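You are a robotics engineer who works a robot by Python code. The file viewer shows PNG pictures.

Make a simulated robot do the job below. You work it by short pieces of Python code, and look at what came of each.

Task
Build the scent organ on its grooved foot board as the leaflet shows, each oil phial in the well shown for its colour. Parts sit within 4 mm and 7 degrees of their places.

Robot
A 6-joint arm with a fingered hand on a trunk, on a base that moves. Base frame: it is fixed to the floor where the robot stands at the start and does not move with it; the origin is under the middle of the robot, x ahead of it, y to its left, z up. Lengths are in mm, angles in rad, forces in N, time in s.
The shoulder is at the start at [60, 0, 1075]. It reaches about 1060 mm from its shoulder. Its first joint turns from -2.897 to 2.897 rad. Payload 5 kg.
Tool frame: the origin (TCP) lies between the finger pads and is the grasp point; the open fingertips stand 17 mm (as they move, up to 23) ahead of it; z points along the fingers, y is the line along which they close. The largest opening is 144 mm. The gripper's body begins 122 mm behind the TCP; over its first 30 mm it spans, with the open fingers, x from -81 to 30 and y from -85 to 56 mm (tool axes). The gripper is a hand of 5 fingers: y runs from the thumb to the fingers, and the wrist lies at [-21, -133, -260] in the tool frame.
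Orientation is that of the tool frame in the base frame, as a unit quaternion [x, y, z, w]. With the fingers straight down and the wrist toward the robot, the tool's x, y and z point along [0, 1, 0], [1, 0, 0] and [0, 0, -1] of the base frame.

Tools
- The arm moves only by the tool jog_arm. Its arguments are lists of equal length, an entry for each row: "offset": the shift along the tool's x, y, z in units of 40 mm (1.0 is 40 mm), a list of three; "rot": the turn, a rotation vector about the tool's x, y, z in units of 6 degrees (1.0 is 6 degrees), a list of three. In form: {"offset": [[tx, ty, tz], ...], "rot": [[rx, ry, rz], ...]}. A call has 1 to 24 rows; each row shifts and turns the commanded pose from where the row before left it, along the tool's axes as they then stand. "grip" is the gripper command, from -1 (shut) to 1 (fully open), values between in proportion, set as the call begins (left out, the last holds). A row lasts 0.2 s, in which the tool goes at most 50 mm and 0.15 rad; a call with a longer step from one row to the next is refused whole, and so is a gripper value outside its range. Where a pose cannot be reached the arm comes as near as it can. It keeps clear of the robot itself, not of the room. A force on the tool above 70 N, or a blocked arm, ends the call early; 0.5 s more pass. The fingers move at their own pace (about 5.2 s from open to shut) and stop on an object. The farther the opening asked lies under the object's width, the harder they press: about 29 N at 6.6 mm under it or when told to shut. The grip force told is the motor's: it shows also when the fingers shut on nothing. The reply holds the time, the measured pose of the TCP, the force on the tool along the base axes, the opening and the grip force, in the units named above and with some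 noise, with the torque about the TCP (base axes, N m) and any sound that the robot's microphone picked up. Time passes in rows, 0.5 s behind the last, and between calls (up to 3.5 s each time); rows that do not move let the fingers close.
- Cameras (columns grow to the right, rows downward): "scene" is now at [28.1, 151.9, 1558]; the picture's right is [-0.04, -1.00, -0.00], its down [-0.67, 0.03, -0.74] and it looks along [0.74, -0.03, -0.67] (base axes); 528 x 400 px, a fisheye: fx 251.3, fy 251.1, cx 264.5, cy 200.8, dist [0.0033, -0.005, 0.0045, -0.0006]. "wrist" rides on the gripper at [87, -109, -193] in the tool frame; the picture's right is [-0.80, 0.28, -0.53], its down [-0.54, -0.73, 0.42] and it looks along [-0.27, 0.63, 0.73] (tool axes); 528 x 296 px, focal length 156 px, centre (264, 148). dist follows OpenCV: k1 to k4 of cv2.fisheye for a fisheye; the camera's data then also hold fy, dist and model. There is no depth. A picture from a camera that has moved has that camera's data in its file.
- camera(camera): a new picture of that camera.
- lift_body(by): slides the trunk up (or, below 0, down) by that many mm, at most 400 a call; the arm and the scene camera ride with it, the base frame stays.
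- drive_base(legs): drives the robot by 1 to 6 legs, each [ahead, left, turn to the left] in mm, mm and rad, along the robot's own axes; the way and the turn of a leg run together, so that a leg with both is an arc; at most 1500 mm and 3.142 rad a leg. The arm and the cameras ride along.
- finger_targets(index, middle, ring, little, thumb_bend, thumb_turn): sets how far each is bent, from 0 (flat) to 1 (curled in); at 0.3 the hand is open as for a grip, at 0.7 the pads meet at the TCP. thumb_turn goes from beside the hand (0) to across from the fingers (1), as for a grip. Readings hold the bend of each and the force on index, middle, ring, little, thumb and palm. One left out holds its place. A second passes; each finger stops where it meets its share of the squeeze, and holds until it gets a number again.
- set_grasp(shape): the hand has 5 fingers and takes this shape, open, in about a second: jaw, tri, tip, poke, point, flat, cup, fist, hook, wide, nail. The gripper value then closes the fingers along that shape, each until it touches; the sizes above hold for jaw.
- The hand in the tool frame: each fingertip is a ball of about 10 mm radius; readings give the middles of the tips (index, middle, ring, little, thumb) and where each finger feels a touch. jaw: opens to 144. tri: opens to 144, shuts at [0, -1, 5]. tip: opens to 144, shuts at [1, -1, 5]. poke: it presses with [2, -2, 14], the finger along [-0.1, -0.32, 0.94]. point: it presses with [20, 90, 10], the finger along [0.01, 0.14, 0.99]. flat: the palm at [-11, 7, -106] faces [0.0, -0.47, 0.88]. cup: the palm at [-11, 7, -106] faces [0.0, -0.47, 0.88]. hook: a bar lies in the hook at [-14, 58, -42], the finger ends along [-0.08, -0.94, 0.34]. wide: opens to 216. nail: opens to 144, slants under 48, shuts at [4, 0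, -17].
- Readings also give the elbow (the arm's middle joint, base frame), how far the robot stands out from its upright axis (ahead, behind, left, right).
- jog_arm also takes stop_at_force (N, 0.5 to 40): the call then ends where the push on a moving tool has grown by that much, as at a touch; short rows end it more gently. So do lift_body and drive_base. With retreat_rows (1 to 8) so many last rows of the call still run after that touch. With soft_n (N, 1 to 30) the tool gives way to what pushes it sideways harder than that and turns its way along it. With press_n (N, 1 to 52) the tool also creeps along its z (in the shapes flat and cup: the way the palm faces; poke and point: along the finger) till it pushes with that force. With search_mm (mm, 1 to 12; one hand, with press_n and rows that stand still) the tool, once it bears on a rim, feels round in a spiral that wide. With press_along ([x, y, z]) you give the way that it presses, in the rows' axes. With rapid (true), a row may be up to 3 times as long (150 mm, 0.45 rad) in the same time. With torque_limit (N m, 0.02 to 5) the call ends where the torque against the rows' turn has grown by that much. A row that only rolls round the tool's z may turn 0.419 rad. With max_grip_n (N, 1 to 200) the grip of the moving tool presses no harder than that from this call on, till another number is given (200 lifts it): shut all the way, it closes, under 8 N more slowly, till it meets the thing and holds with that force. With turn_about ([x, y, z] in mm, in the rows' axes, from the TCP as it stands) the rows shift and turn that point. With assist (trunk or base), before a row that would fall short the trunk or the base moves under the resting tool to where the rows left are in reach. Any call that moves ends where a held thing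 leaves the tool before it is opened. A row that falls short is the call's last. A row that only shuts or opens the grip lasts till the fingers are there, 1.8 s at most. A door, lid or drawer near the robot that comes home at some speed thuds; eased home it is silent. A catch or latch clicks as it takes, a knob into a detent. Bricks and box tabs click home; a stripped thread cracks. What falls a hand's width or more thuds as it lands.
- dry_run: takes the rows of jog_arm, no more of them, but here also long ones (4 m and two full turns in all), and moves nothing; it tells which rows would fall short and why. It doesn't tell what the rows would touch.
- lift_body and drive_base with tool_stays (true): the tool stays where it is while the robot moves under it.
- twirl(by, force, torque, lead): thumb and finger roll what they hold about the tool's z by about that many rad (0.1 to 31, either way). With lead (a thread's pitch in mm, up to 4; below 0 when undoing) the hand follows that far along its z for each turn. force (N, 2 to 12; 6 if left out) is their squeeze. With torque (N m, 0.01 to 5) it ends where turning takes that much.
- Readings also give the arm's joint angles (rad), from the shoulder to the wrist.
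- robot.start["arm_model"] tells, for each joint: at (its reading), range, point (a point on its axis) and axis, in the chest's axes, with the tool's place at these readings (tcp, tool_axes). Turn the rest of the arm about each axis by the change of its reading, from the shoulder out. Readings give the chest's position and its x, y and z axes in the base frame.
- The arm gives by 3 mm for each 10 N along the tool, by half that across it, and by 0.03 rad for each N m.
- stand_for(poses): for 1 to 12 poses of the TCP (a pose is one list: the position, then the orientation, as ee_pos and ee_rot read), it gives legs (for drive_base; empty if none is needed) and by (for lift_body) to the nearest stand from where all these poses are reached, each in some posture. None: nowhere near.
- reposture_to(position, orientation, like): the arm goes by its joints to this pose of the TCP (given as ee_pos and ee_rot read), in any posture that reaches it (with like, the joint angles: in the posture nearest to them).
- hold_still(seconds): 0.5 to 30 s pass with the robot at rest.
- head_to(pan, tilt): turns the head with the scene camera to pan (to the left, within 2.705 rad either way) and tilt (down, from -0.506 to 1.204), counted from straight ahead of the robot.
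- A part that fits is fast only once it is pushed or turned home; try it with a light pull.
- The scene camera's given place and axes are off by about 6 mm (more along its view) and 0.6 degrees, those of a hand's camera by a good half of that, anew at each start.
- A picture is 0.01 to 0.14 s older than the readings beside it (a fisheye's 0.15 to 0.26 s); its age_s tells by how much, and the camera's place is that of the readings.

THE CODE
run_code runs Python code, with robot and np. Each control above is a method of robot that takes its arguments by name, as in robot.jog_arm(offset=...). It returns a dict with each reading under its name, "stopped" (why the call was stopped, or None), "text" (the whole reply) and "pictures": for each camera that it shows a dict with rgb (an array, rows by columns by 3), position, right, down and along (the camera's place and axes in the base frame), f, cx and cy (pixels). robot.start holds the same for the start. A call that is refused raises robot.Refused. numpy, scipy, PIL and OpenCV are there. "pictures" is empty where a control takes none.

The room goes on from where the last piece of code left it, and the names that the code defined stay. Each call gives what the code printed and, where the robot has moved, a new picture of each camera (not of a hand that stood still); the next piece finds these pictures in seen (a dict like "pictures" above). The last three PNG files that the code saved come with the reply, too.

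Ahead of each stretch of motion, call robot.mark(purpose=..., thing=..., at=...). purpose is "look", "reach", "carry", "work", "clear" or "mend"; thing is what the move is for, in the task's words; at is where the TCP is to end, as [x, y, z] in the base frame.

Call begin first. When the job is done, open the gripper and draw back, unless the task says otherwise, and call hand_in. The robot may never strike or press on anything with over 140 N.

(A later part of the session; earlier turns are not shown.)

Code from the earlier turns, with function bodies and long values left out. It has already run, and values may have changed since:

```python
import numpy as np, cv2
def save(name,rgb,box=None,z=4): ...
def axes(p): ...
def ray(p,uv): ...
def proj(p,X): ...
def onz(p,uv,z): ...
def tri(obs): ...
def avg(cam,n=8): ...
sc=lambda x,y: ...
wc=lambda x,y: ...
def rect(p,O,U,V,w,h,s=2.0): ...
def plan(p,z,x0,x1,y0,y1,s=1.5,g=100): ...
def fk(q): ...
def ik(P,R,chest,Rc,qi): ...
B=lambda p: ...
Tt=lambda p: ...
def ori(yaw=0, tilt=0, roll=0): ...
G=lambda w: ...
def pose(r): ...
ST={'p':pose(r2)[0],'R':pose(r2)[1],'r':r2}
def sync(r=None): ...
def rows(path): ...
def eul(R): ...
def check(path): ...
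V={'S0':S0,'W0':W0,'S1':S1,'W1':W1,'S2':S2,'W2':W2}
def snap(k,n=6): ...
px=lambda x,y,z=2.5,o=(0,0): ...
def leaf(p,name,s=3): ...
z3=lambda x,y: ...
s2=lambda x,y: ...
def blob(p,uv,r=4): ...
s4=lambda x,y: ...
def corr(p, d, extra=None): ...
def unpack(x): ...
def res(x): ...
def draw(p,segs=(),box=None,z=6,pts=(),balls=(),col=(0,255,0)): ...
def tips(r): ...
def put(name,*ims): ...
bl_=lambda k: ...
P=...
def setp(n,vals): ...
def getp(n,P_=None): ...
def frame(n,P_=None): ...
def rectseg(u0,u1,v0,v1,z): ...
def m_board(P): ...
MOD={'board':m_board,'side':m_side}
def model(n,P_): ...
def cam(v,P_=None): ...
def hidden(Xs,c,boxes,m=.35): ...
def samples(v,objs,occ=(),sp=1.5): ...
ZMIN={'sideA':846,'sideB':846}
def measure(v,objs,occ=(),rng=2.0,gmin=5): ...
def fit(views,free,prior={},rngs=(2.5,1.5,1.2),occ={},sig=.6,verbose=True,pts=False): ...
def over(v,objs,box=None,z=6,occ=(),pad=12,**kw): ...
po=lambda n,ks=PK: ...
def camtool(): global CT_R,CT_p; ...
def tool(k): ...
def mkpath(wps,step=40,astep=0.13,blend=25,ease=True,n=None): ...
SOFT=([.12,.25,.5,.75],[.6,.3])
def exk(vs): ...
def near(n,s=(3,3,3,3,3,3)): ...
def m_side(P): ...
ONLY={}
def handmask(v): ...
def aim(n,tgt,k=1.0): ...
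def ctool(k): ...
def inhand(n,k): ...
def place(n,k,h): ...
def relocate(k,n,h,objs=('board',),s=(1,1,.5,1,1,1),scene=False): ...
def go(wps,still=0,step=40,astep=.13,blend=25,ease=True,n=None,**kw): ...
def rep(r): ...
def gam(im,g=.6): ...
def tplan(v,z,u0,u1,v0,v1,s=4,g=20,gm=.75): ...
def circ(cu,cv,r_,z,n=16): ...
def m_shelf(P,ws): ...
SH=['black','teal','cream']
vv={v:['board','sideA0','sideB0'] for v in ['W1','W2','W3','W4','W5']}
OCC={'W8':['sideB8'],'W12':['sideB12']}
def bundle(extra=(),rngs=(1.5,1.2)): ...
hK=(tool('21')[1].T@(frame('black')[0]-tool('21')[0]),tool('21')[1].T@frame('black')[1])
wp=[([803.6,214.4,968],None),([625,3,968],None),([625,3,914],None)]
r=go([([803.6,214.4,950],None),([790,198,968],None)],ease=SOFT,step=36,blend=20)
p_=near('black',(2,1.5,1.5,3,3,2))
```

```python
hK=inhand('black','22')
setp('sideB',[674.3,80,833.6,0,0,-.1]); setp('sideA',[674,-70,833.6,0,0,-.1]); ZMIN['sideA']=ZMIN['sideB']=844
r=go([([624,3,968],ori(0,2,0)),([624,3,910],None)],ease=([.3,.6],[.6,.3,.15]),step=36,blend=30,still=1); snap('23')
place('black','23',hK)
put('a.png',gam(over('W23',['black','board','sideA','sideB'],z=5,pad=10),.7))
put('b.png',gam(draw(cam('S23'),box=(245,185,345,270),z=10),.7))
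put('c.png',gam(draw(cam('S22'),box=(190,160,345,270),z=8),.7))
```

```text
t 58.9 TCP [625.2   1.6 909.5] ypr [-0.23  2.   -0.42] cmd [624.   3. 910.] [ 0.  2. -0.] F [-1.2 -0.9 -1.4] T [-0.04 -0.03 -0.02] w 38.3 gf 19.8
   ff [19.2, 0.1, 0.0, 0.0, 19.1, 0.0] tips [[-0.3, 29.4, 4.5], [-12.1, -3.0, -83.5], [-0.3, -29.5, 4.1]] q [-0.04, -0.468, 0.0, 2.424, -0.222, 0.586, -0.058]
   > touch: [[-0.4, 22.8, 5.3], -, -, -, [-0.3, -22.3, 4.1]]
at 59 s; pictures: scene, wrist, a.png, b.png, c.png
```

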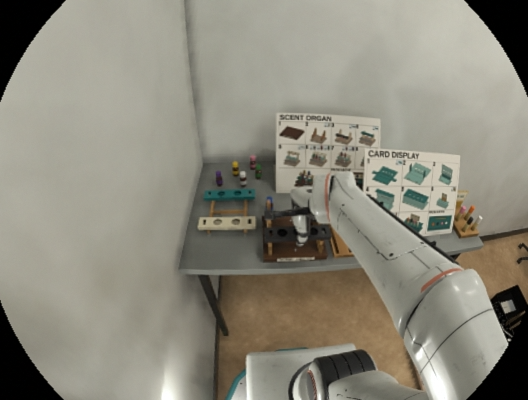

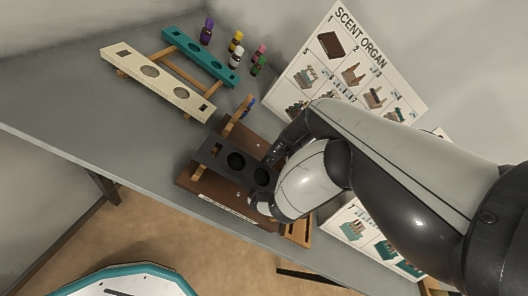

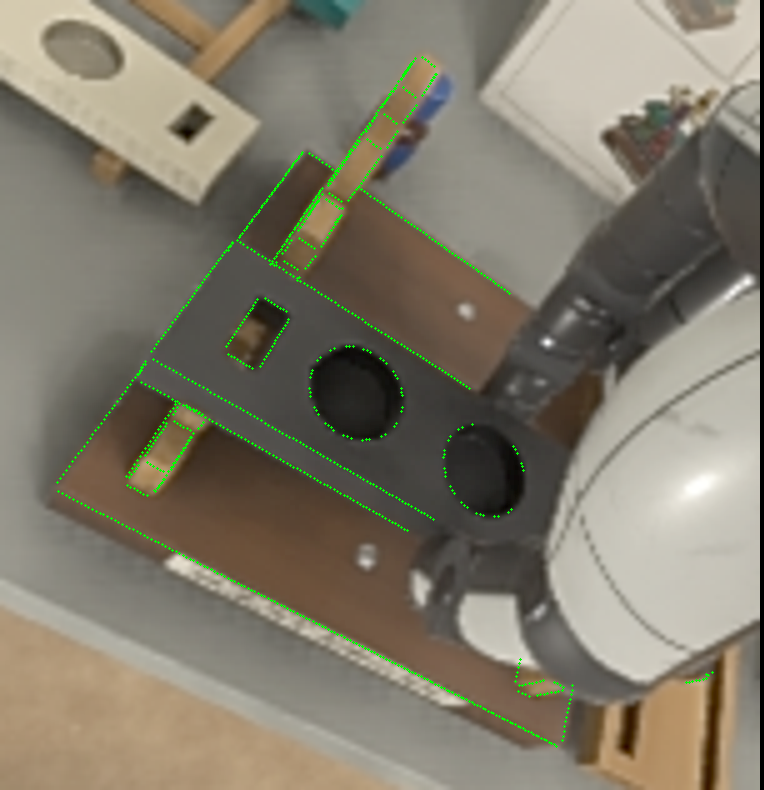

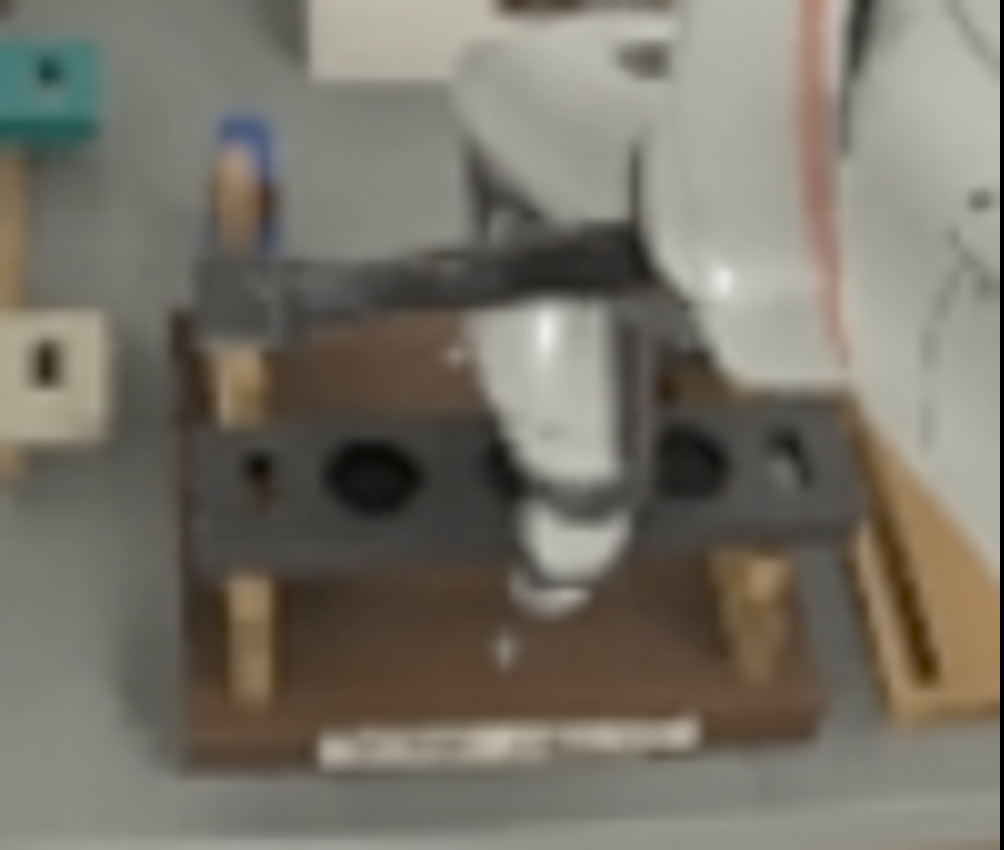

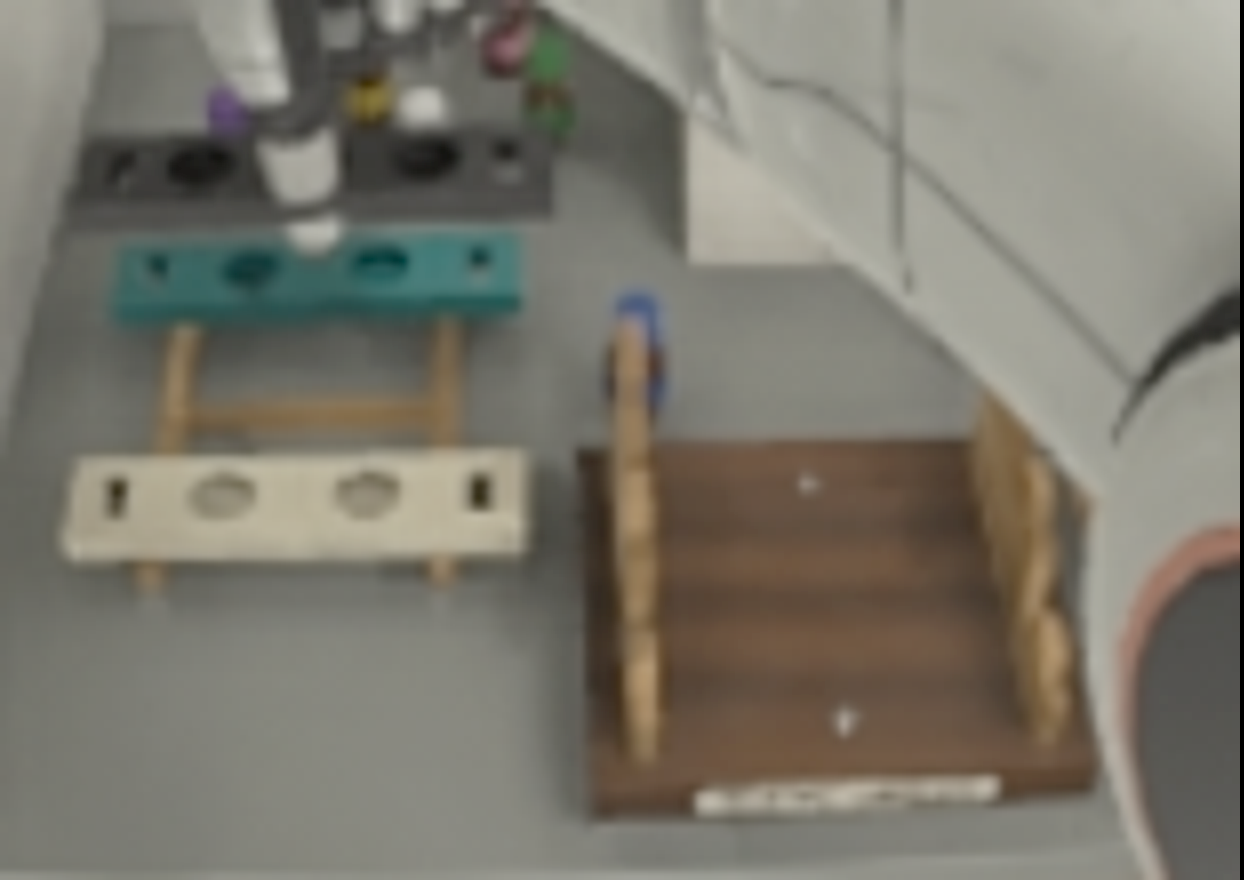

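```python
V['S23']=avg('scene',16); V['W23']=avg('wrist',16)
ONLY['S23']=[[(190,205),(262,205),(262,221),(291,221),(295,248),(310,248),(312,225),(331,225),(345,250),(345,275),(190,275)]]
ONLY['S22']=[[(190,205),(305,205),(313,211),(326,224),(332,270),(190,270)]]
vv['W18']=['board','sideA']; OCC['W18']=['sideB']
setp('black22',getp('black'))
vv['W22']=['board','sideA','sideB']; OCC['W22']=['black22']
vv['W19']=vv['W19']+['sideB']; OCC['W19']=[]
setp('black23',getp('black')); vv['W23']=['board','sideB','sideA','black23']; vv['S23']=['board','sideA','sideB','black23']; vv['S22']=['board','sideA','sideB']
exs=po('sideA',['u','v','z','rz'])+po('sideB',['u','v','z','rz'])+po('black23')
bundle(exs,rngs=(1.5,1.2,1.0))
for n in ['sideA','sideB','black23']: print(n,getp(n))
print(ctool('23')[0])
put('a.png',gam(over('W23',['black23','board','sideA','sideB'],z=7,pad=10),.7))
put('b.png',gam(over('S23',['black23','board','sideA','sideB'],z=14,pad=5),.7))
put('c.png',gam(over('W18',['board','sideA'],z=7,pad=5),.7))
```

```text
[np.float64(-0.65), np.float64(4.15), np.float64(4.77), np.float64(-3.51), np.float64(1.61), np.float64(1.24), np.float64(-1.84), np.float64(-0.34), np.float64(-0.5)]
{'board': [674.03, 4.96, 842.16, 0.0, 0.0, -0.1], 'black0': [802.98, 214.83, 844.26, 0.0, 0.0, -0.19], 'teal0': [871.12, 214.7, 844.0, 0.0, 0.0, -0.19], 'cream0': [734.92, 214.84, 844.39, 0.0, 0.0, -0.19]}
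{'W1': [1.0, -0.1, 0.2, 0.0, -0.8, -0.4], 'W2': [-0.3, -0.1, 0.0, -0.0, 0.3, 0.1], 'W3': [0.6, -0.4, 0.4, 0.1, 0.0, -1.1], 'W4': [-0.5, -0.1, -0.7, 0.2, 0.4, -0.1], 'W5': [-0.7, 0.4, 0.5, -0.1, 0.5, 0.8], 'W0': [-0.0, 0.5, 0.1, -0.1, 0.2, 0.5], 'S0': [0.1, -0.2, 0.0, -0.3, -0.2, -0.1], 'S2': [-0.2, -0.1, -0.0, 0.1, 0.2, -0.1], 'W8': [0.7, 0.6, -0.8, 0.3, -0.2, -0.0], 'W12': [0.2, 0.8, 0.1, -0.1, -0.4, 1.0], 'W7': [-0.2, -0.6, 0.0, -0.2, 0.0, -0.3], 'W13': [-0.1, 0.7, 0.5, 0.2, -0.0, -0.1], 'W19': [-1.1, -0.6, 0.0, 0.3, -0.2, -0.1], 'W18': [0.2, -1.3, -0.0, -0.7, 0.0, -0.1], 'W22': [-0.0, -0.3, 0.1, -0.2, 0.0, -0.3], 'W23': [0.2, 0.6, -0.6, 0.1, 0.3, 0.1], 'S23': [0.0, 0.1, 0.0, 0.1, -0.1, 0.1], 'S22': [-0.0, 0.1, 0.0, 0.0, 0.1, 0.1]}
sideA [674.512 -70.048 834.468   0.      0.     -0.407]
sideB [675.06   80.396 834.478   0.      0.     -0.194]
black23 [626.145   3.753 910.355  -0.202   0.366   0.416]
[624.961   1.871 908.816]
at 59 s; pictures: a.png, b.png, c.png
```

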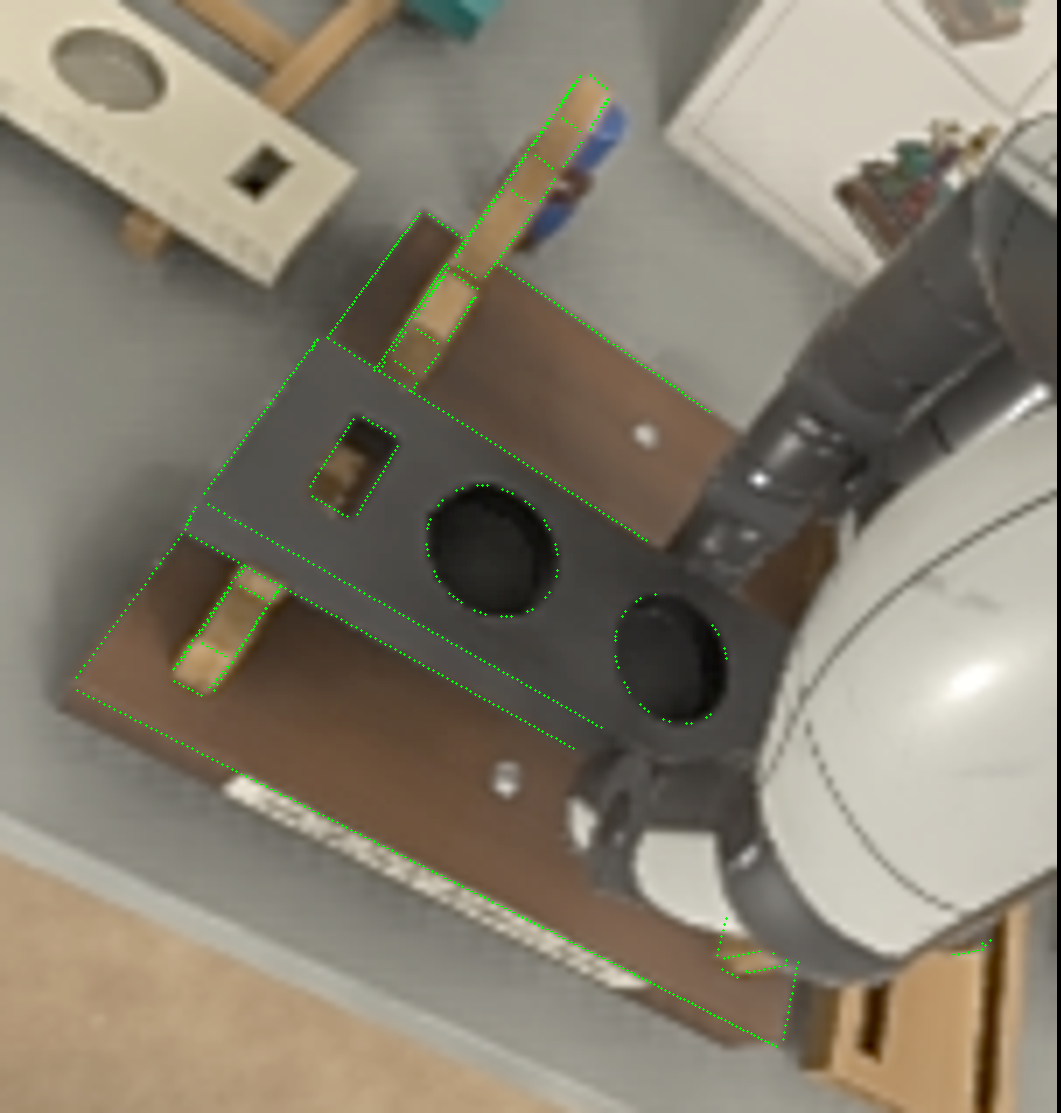

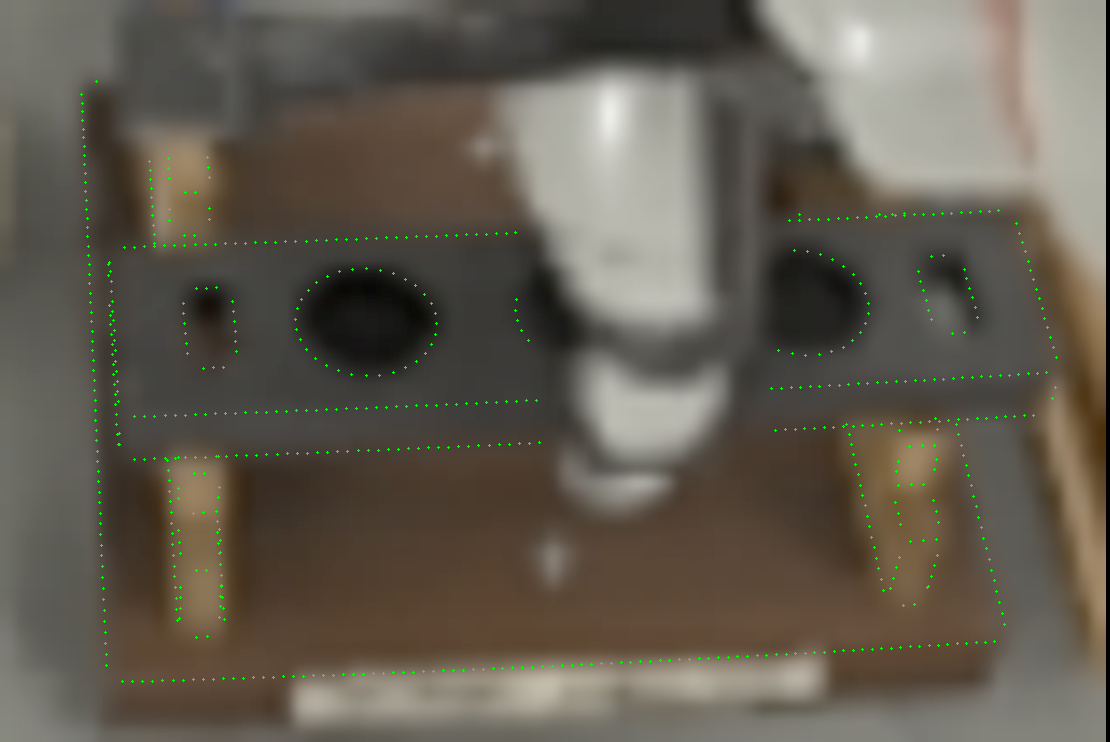

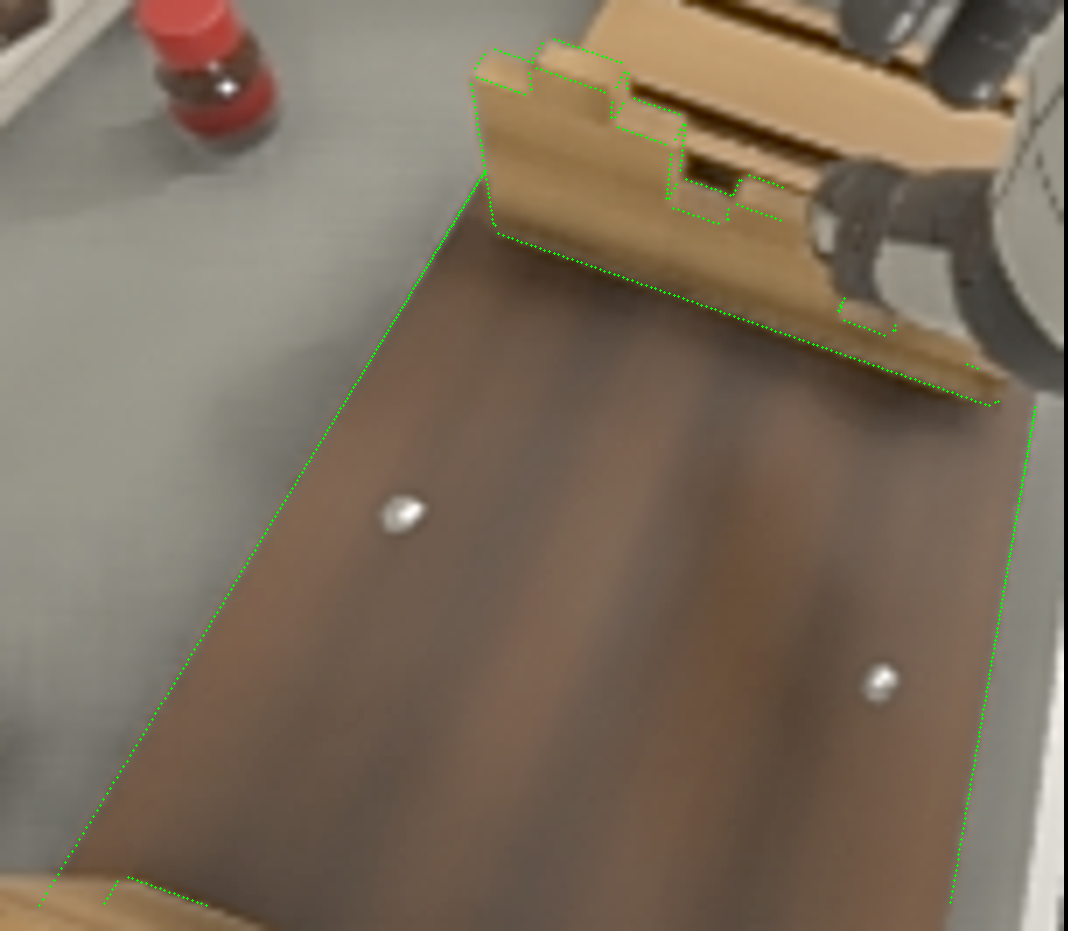

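```python
def tenons(i):
    T=[frame(n)[0]+frame(n)[1]@np.array([(i-1)*P['sp']+P['so'],0,P['h1']+i*P['dh']+P['th']]) for n in ('sideB','sideA')]
    return T,(T[0]+T[1])/2,-np.degrees(np.arctan2(T[0][0]-T[1][0],T[0][1]-T[1][1]))
def slots(n,i):
    o,R=frame(n); T=tenons(i)[0]
    print('slot bottom minus tenon top  L',(o+R@[0,P['ms']/2,-P['hT']]-T[0]).round(2),' R',(o+R@[0,-P['ms']/2,-P['hT']]-T[1]).round(2))
setp('black',getp('black23')); hK=inhand('black','23'); T_,c_,y_=tenons(0); print(T_,y_); slots('black',0)
a=aim('black',[c_[0],c_[1],c_[2]+P['hT']+3,0,0,y_])
r=go([(a[0]+[0,0,9],a[1]),a],step=5,blend=3,ease=([],[.6,.4,.3]),still=1); snap('24',12)
ONLY['S24']=[[(190,205),(262,205),(262,225),(291,225),(295,252),(310,252),(312,229),(331,229),(345,250),(345,275),(190,275)]]
relocate('24','black',hK,objs=('board','sideA','sideB'),s=(.4,.4,.4,.4,.5,.3),scene=True); slots('black',0)
put('a.png',gam(over('W24',['black','board','sideA','sideB'],z=7,pad=10),.7))
put('b.png',gam(over('S24',['black','board','sideA','sideB'],z=14,pad=5),.7))
```

```text
[array([624.877,  80.566, 876.555]), array([624.329, -69.691, 876.545])] -0.20862931952715139
slot bottom minus tenon top  L [ 0.64 -1.79 20.19]  R [ 2.28 -1.68 20.74]
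t 60.4 TCP [622.9   2.8 890.2] ypr [-0.81  2.36  0.05] cmd [622.5   4.7 892.5] [-0.63  2.36  0.21] F [-0.1 -0.4 -0.5] T [ 0.    0.01 -0.02] w 38.3 gf 20.4
   ff [19.1, 0.1, 0.1, 0.0, 19.3, 0.1] tips [[-0.3, 29.4, 4.5], [-12.1, -3.0, -83.5], [-0.3, -29.5, 4.1]] q [-0.042, -0.459, 0.0, 2.466, -0.213, 0.518, -0.014]
   > touch: [[-0.3, 22.2, 5.4], -, -, -, [-0.6, -21.9, 4.4]]
pred [624.852   4.954 892.167   0.232   0.063  -0.14 ]
{'W24/board': (170, 0.12), 'W24/sideA': (1, 0.24), 'W24/sideB': (113, 0.31), 'W24/black': (177, 0.07), 'S24/board': (84, 0.21), 'S24/sideA': (8, 0.1), 'S24/sideB': (17, 0.42), 'S24/black': (119, 0.17)}
black.u=624.82(0.23) black.v=4.99(0.16) black.z=892.23(0.32) black.ru=0.25(0.30) black.rv=0.02(0.43) black.rz=-0.12(0.18)
slot bottom minus tenon top  L [ 0.09 -0.44  2.66]  R [ 0.33 -0.34  2.02]
at 60 s; pictures: scene, wrist, a.png, b.png
```

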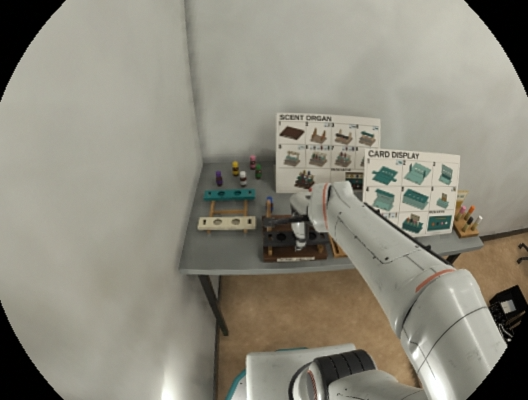

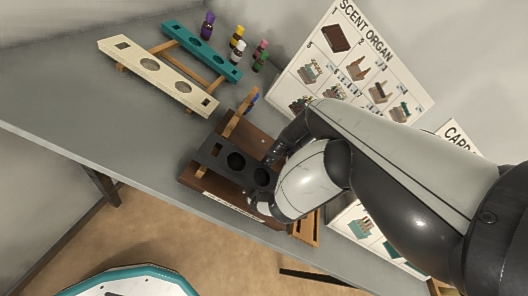

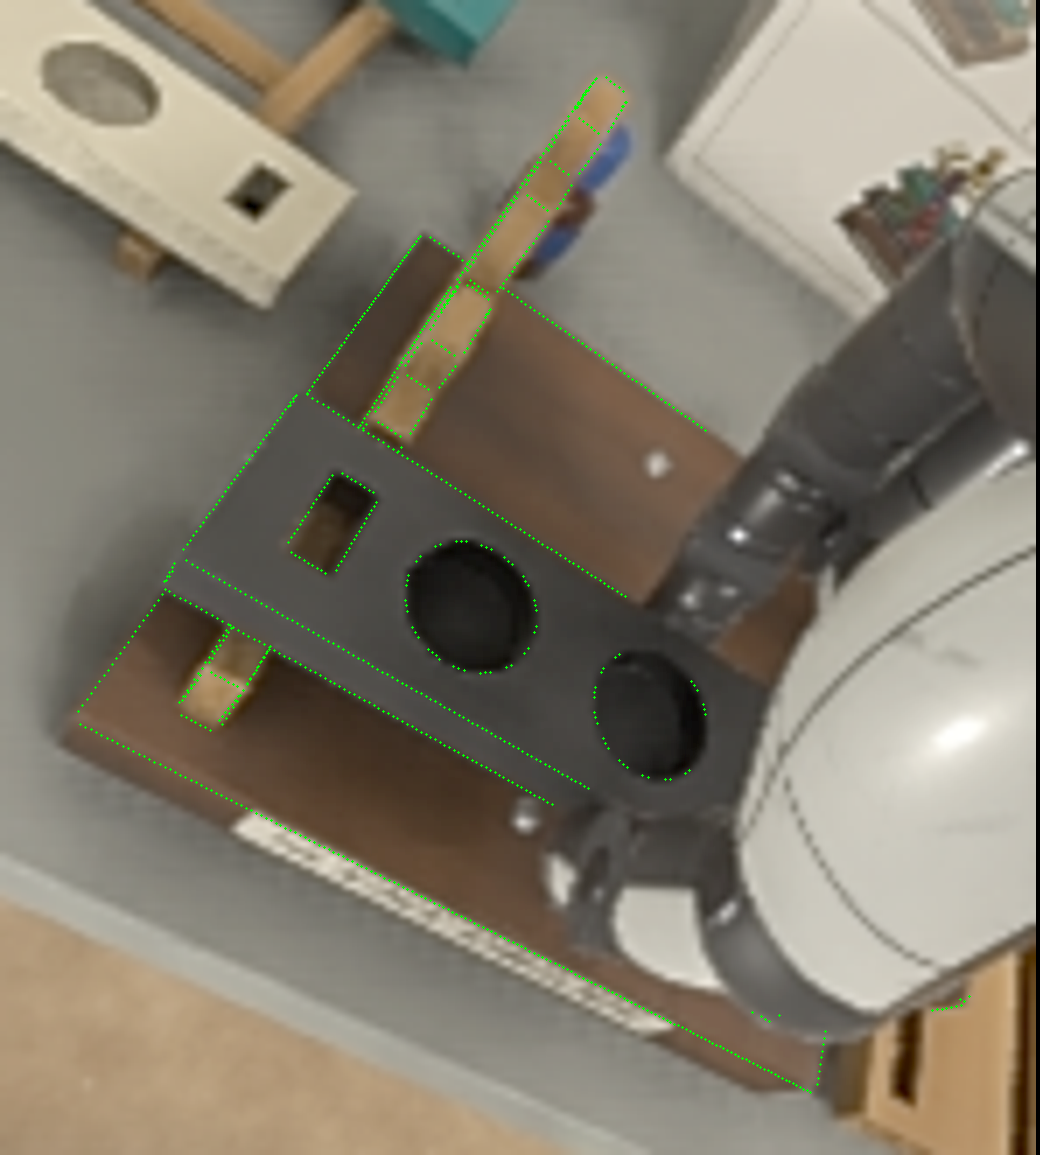

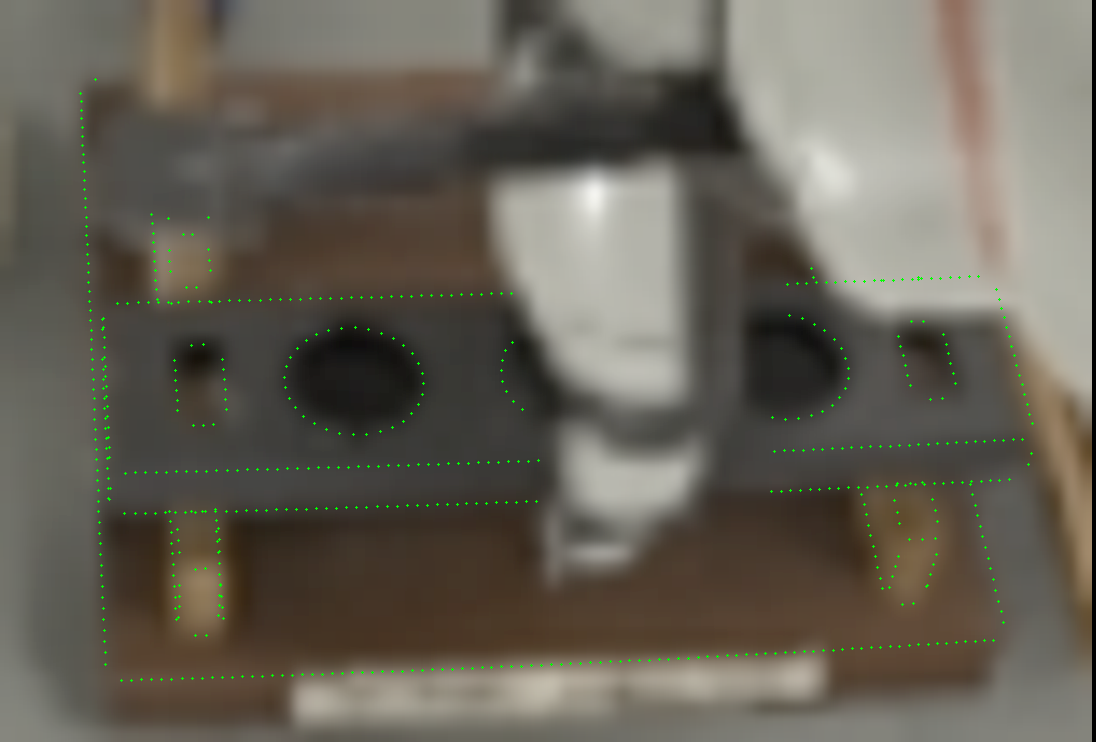

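```python
c=Tt(ST['p'])
r=go([(c+[0,0,-19],None)],step=2.5,ease=([.5,.5,.6,.8],[]),stop_at_force=4); snap('25',8)
relocate('25','black',hK,objs=('board','sideA','sideB'),s=(.6,.6,.6,4,2,1)); slots('black',0)
put('a.png',gam(over('W25',['black','board','sideA','sideB'],z=6,pad=10),.7))
put('b.png',gam(draw(cam('S25'),box=(255,205,340,270),z=10),.7))
```

```text
t 63.1 TCP [622.8   5.1 875.8] ypr [-0.81  2.36  0.05] cmd [622.5   4.7 875.8] [-0.63  2.36  0.21] F [-0.8 -0.3  1. ] T [ 0.02  0.06 -0.01] w 38.3 gf 19.6
   ff [19.6, 0.0, 0.0, 0.1, 20.0, 0.1] tips [[-0.2, 29.3, 6.2], [-12.1, -3.0, -83.5], [-0.3, -29.5, 4.1]] q [-0.049, -0.438, 0.0, 2.492, -0.218, 0.468, 0.021]
   > touch: [[0.1, 22.2, 5.1], -, -, -, [0.3, -21.8, 4.0]]
   > stopped in row 10: the force on the tool changed by as much as was asked; the commanded pose now lies on the row's line, as far along as the tool got
pred [624.529   6.145 876.923   0.247  -0.018  -0.022]
{'W25/board': (166, 0.13), 'W25/sideB': (121, 0.28), 'W25/black': (164, 0.1)}
black.u=624.57(0.28) black.v=6.20(0.18) black.z=876.99(0.44) black.ru=0.17(0.64) black.rv=-0.25(0.94) black.rz=-0.12(0.32)
slot bottom minus tenon top  L [ -0.09   0.75 -12.68]  R [  0.14   0.85 -13.12]
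at 63 s; pictures: scene, wrist, a.png, b.png
```

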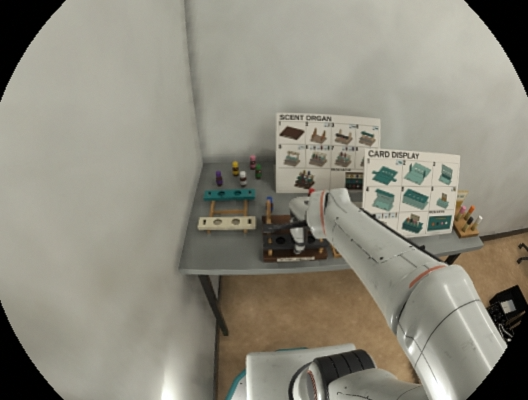

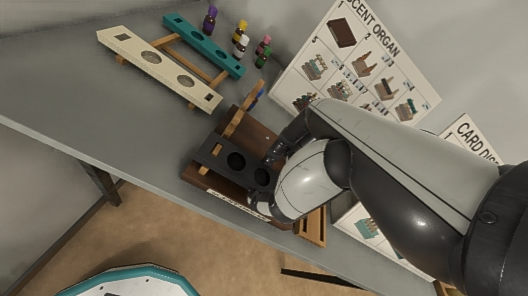

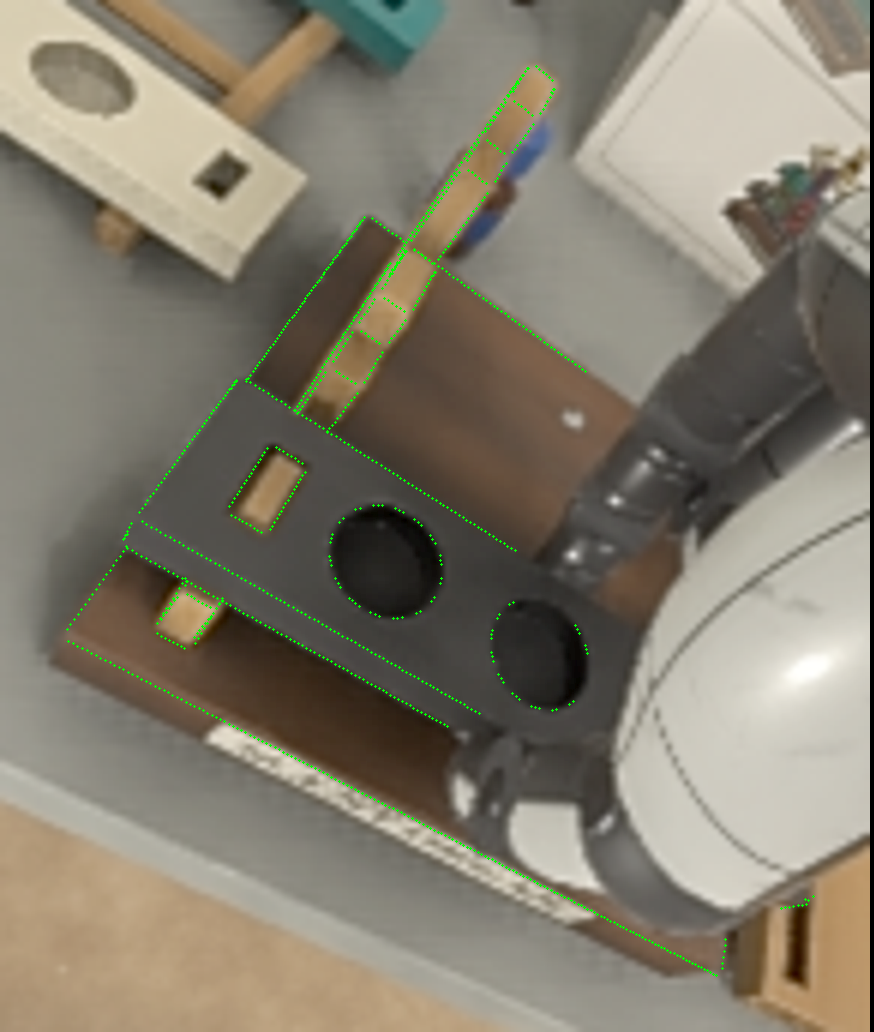

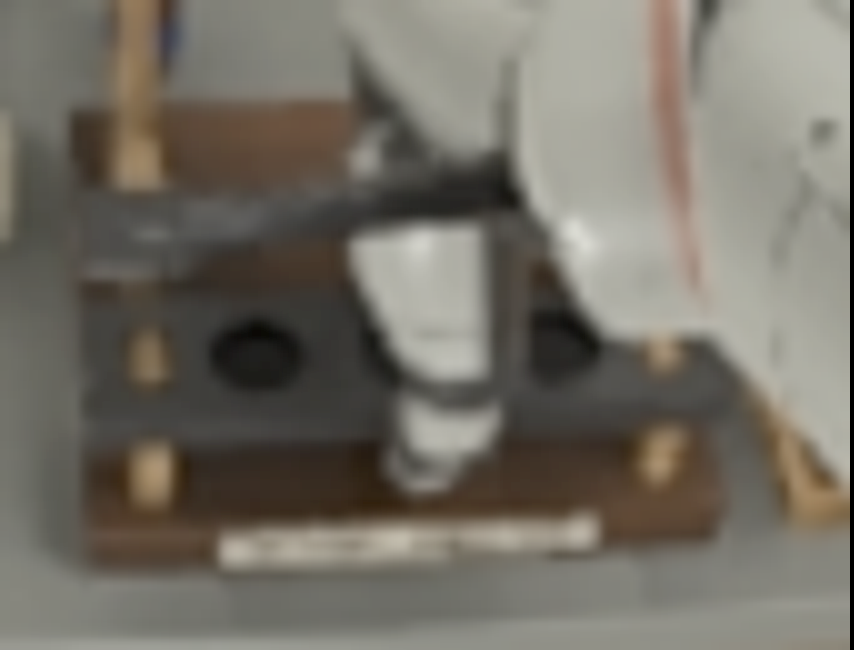

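```python
setp('teal',[876,214.7,844.2,0,0,0]); setp('cream',[733,214.7,844.3,0,0,0])
f_=po('teal',['u','v','rz'])+po('cream',['u','v','rz'])
fit({v:['teal','cream'] for v in ['W23','W24','W25','S23']},f_,rngs=(2.5,1.8,1.2))
put('a.png',draw(cam('W25'),box=(190,0,290,120),z=8))
put('b.png',draw(cam('W12'),box=(0,85,230,205),z=5.5))
put('c.png',draw(cam('W1'),box=(100,10,210,130),z=8))
```

```text
{'W23/teal': (244, 0.1), 'W23/cream': (346, 0.14), 'W24/teal': (251, 0.14), 'W24/cream': (361, 0.13), 'W25/teal': (257, 0.1), 'W25/cream': (373, 0.14), 'S23/cream': (163, 0.16)}
teal.u=876.47(0.12) teal.v=214.99(0.15) teal.rz=0.49(0.13) cream.u=733.98(0.06) cream.v=215.18(0.08) cream.rz=-0.18(0.06)
at 63 s; pictures: a.png, b.png, c.png
```

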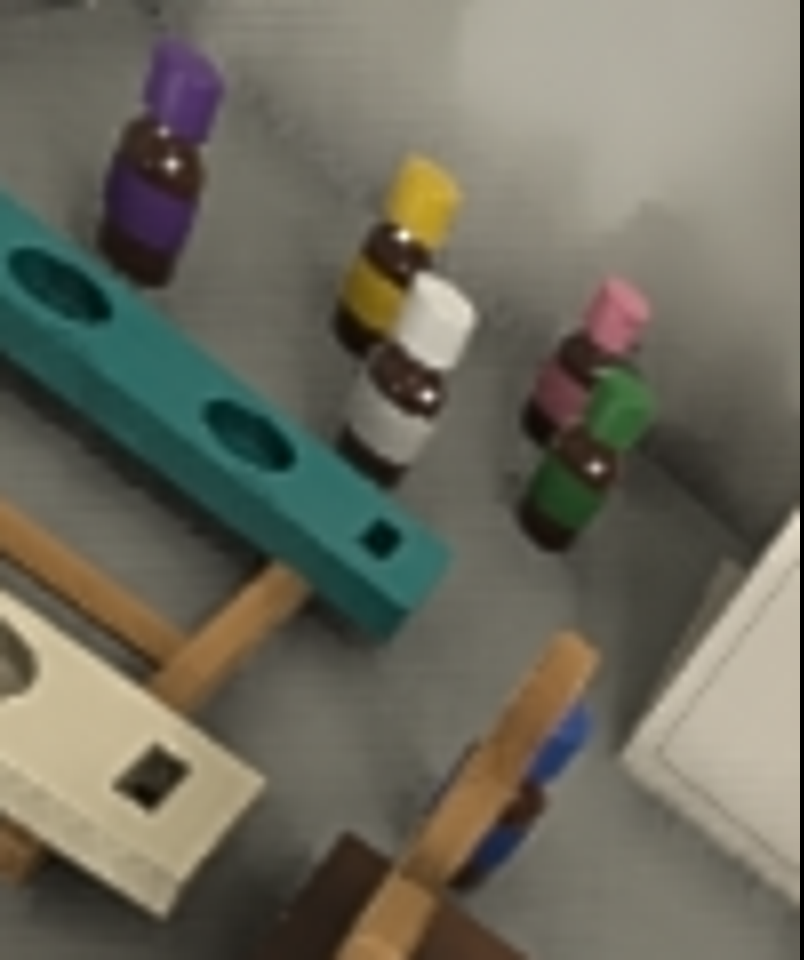

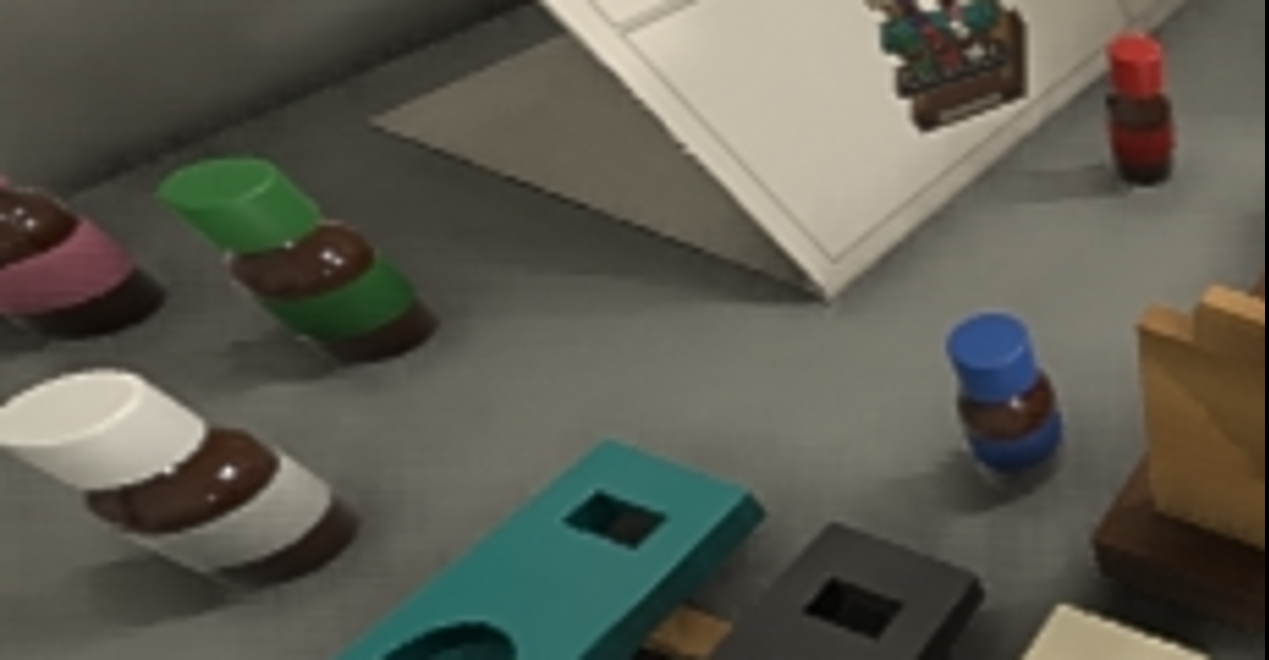

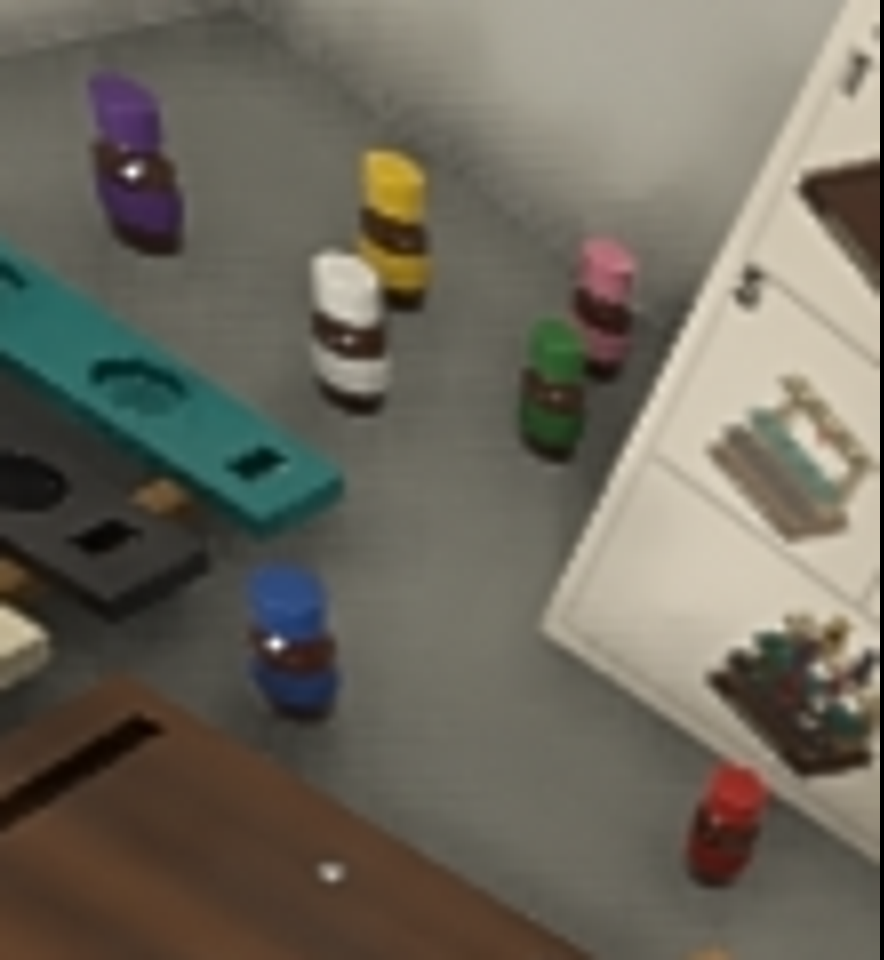

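```python
P.update({'pH':62,'pc':10,'pch':16,'pb':12.5,'pl0':9,'pl1':29})
NP_=48; ANG=np.arange(NP_+1)*2*np.pi/NP_; CS=np.c_[np.cos(ANG),np.sin(ANG)]
def m_phial(P):
    S=[]
    for r_,z in [(P['pc'],P['pH']),(P['pc'],P['pH']-P['pch']),(P['pb'],P['pl1']),(P['pb'],P['pl0']),(P['pb'],0)]:
        p=np.c_[CS*r_,np.full(NP_+1,z)]; S.append(np.stack([p[:-1],p[1:]],1))
    for r_,z0,z1 in [(P['pc'],P['pH']-P['pch'],P['pH']),(P['pb'],1,P['pl1']+3)]:
        S.append(np.stack([np.c_[CS[:-1]*r_,np.full(NP_,z0)],np.c_[CS[:-1]*r_,np.full(NP_,z1)]],1))
    a,b=P['pc']*.7,P['pb']*.7
    return np.concatenate(S),[((-a,-a,0),(a,a,P['pH'])),((-b,-b,0),(b,b,P['pl1']+8))]
MOD['ph']=m_phial
_sm=samples
def samples(v,objs,occ=(),sp=1.5):
    out=_sm(v,objs,occ,sp); cp=Tt(cam(v)['position'])
    for n in out:
        if n.startswith('ph'):
            idx=out[n][0]; o,R=frame(n); c=(cp-o)@R; D=np.hypot(c[0],c[1]); a0=np.arctan2(c[1],c[0]); g=idx//NP_; an=(idx%NP_+np.where(g<5,.5,0))*2*np.pi/NP_
            da=np.abs((an-a0+np.pi)%(2*np.pi)-np.pi); sil=np.arccos(np.minimum(np.where((g==5)|(g<2),P['pc'],P['pb'])/D,1))
            ok=np.where(g==0,(da>sil-.2)|(idx%3==0),np.where(g<5,da<sil-.25,np.abs(da-sil)<=np.pi/NP_))&((g>=5)|(idx%2==0))
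            out[n]=tuple(x[ok] for x in out[n])
    return out
a_=lambda x,y:px(x,y,8,(190,0)); b_=lambda x,y:px(x,y,5.5,(0,85)); c_1=lambda x,y:px(x,y,8,(100,10))
init={'purple':[('W25',a_(187,65)),('W1',c_1(122,90)),('S2',s2(274,409))],'yellow':[('W25',a_(433,178)),('W1',c_1(394,168)),('S2',s2(341,369))],
'white':[('W25',a_(444,300)),('W1',c_1(344,272)),('W12',b_(68,407))],'pink':[('W25',a_(626,298)),('W1',c_1(610,256)),('S2',s2(412,344)),('W3',px(52,-22))][:3],
'green':[('W25',a_(627,390)),('W1',c_1(558,338)),('W12',b_(218,181))],'blue':[('W1',c_1(287,592)),('W12',b_(988,343)),('W3',px(155,300))],'red':[('W1',c_1(740,785)),('W12',b_(1135,48)),('W4',px(322,396))]}
for k,o in init.items():
    X_,e=tri([(cam(v),uv) for v,uv in o]); X2=np.mean([Tt(onz(cam(v),uv,883)) for v,uv in o],0); print(k,Tt(X_).round(1),X2.round(1),np.round(e,1)); setp('ph_'+k,[X2[0],X2[1],821,0,0,0])
PH=['ph_'+k for k in init]
pv={'W1':PH,'W2':['ph_red','ph_blue','ph_green','ph_pink'],'W3':['ph_red','ph_blue','ph_green'],'W4':['ph_red'],'W5':['ph_red'],'W7':['ph_red'],'W13':['ph_red'],'W17':['ph_red','ph_blue'],'W18':['ph_red','ph_blue'],
'W8':['ph_red','ph_blue','ph_green','ph_pink','ph_white'],'W12':['ph_red','ph_blue','ph_green','ph_pink','ph_white'],'W19':['ph_purple','ph_yellow'],'W22':['ph_purple','ph_yellow'],
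'W23':PH[:5],'W25':PH[:5]}
fuv=sum([po(n,['u','v']) for n in PH],[])
fit(pv,fuv,rngs=(2.5,2),verbose=False)
fit(pv,fuv+[n+'.z' for n in PH]+['pH','pc','pch','pb','pl0','pl1'],rngs=(2,1.5,1.2,1.2))
put('a.png',over('W25',PH[:5],z=9,pad=5),over('W19',PH[:2],z=9,pad=5))
put('b.png',over('W12',pv['W12'],z=5.5,pad=5))
put('c.png',over('W7',['ph_red'],z=9,pad=5),over('W17',['ph_blue'],z=9,pad=5))
```

```text
purple [961.  260.8 880.4] [956.2 258.8 883. ] [1.4 1.  1.3]
yellow [1023.7  198.5  881.3] [1020.4  197.3  883. ] [1.1 0.8 1.5]
white [951.6 165.7 880.9] [948.2 164.9 883. ] [0.8 0.4 0.6]
pink [1068.1  126.9  880.9] [1063.6  125.9  883. ] [1.2 1.  1.9]
green [998.8 106.  880.2] [993.8 105.4 883. ] [1.2 1.  0.8]
blue [802.8  72.1 878.1] [799.6  71.6 883. ] [0.1 0.7 0.8]
red [843.  -81.1 879.8] [840.9 -79.7 883. ] [0.3 0.2 0.4]
{'W1/ph_purple': (68, 0.12), 'W1/ph_yellow': (64, 0.15), 'W1/ph_white': (66, 0.18), 'W1/ph_pink': (58, 0.12), 'W1/ph_green': (63, 0.17), 'W1/ph_blue': (65, 0.09), 'W1/ph_red': (61, 0.23), 'W2/ph_red': (62, 0.22), 'W2/ph_blue': (70, 0.14), 'W2/ph_green': (70, 0.16), 'W2/ph_pink': (54, 0.16), 'W3/ph_red': (66, 0.13), 'W3/ph_blue': (69, 0.17), 'W3/ph_green': (82, 0.14), 'W4/ph_red': (62, 0.19), 'W5/ph_red': (68, 0.16), 'W7/ph_red': (76, 0.16), 'W13/ph_red': (73, 0.15), 'W17/ph_red': (70, 0.3), 'W17/ph_blue': (78, 0.39), 'W18/ph_red': (67, 0.17), 'W18/ph_blue': (64, 0.28), 'W8/ph_red': (72, 0.15), 'W8/ph_blue': (62, 0.13), 'W8/ph_green': (83, 0.16), 'W8/ph_pink': (51, 0.21), 'W8/ph_white': (88, 0.19), 'W12/ph_red': (69, 0.17), 'W12/ph_blue': (66, 0.14), 'W12/ph_green': (87, 0.15), 'W12/ph_pink': (34, 0.36), 'W12/ph_white': (86, 0.22), 'W19/ph_purple': (68, 0.11), 'W19/ph_yellow': (53, 0.14), 'W22/ph_purple': (65, 0.14), 'W22/ph_yellow': (68, 0.14), 'W23/ph_purple':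 (69, 0.13), 'W23/ph_yellow': (64, 0.11), 'W23/ph_white': (69, 0.12), 'W23/ph_pink': (56, 0.11), 'W23/ph_green': (69, 0.1), 'W25/ph_purple': (71, 0.23), 'W25/ph_yellow': (61, 0.19), 'W25/ph_white': (71, 0.19), 'W25/ph_pink': (56, 0.15), 'W25/ph_green': (69, 0.2)}
ph_purple.u=961.39(0.39) ph_purple.v=261.04(0.17) ph_yellow.u=1023.10(0.52) ph_yellow.v=198.34(0.20) ph_white.u=951.98(0.34) ph_white.v=165.58(0.08) ph_pink.u=1066.51(0.52) ph_pink.v=127.17(0.17) ph_green.u=999.49(0.30) ph_green.v=105.38(0.10) ph_blue.u=803.28(0.13) ph_blue.v=72.06(0.07) ph_red.u=843.26(0.15) ph_red.v=-81.08(0.08) ph_purple.z=820.40(0.32) ph_yellow.z=820.77(0.34) ph_white.z=821.61(0.32) ph_pink.z=821.15(0.35) ph_green.z=820.84(0.27) ph_blue.z=820.37(0.26) ph_red.z=820.25(0.26) pH=59.35(0.17) pc=10.29(0.04) pch=15.76(0.15) pb=13.12(0.06) pl0=11.37(0.17) pl1=28.33(0.17)
at 63 s; pictures: a.png, b.png, c.png
```

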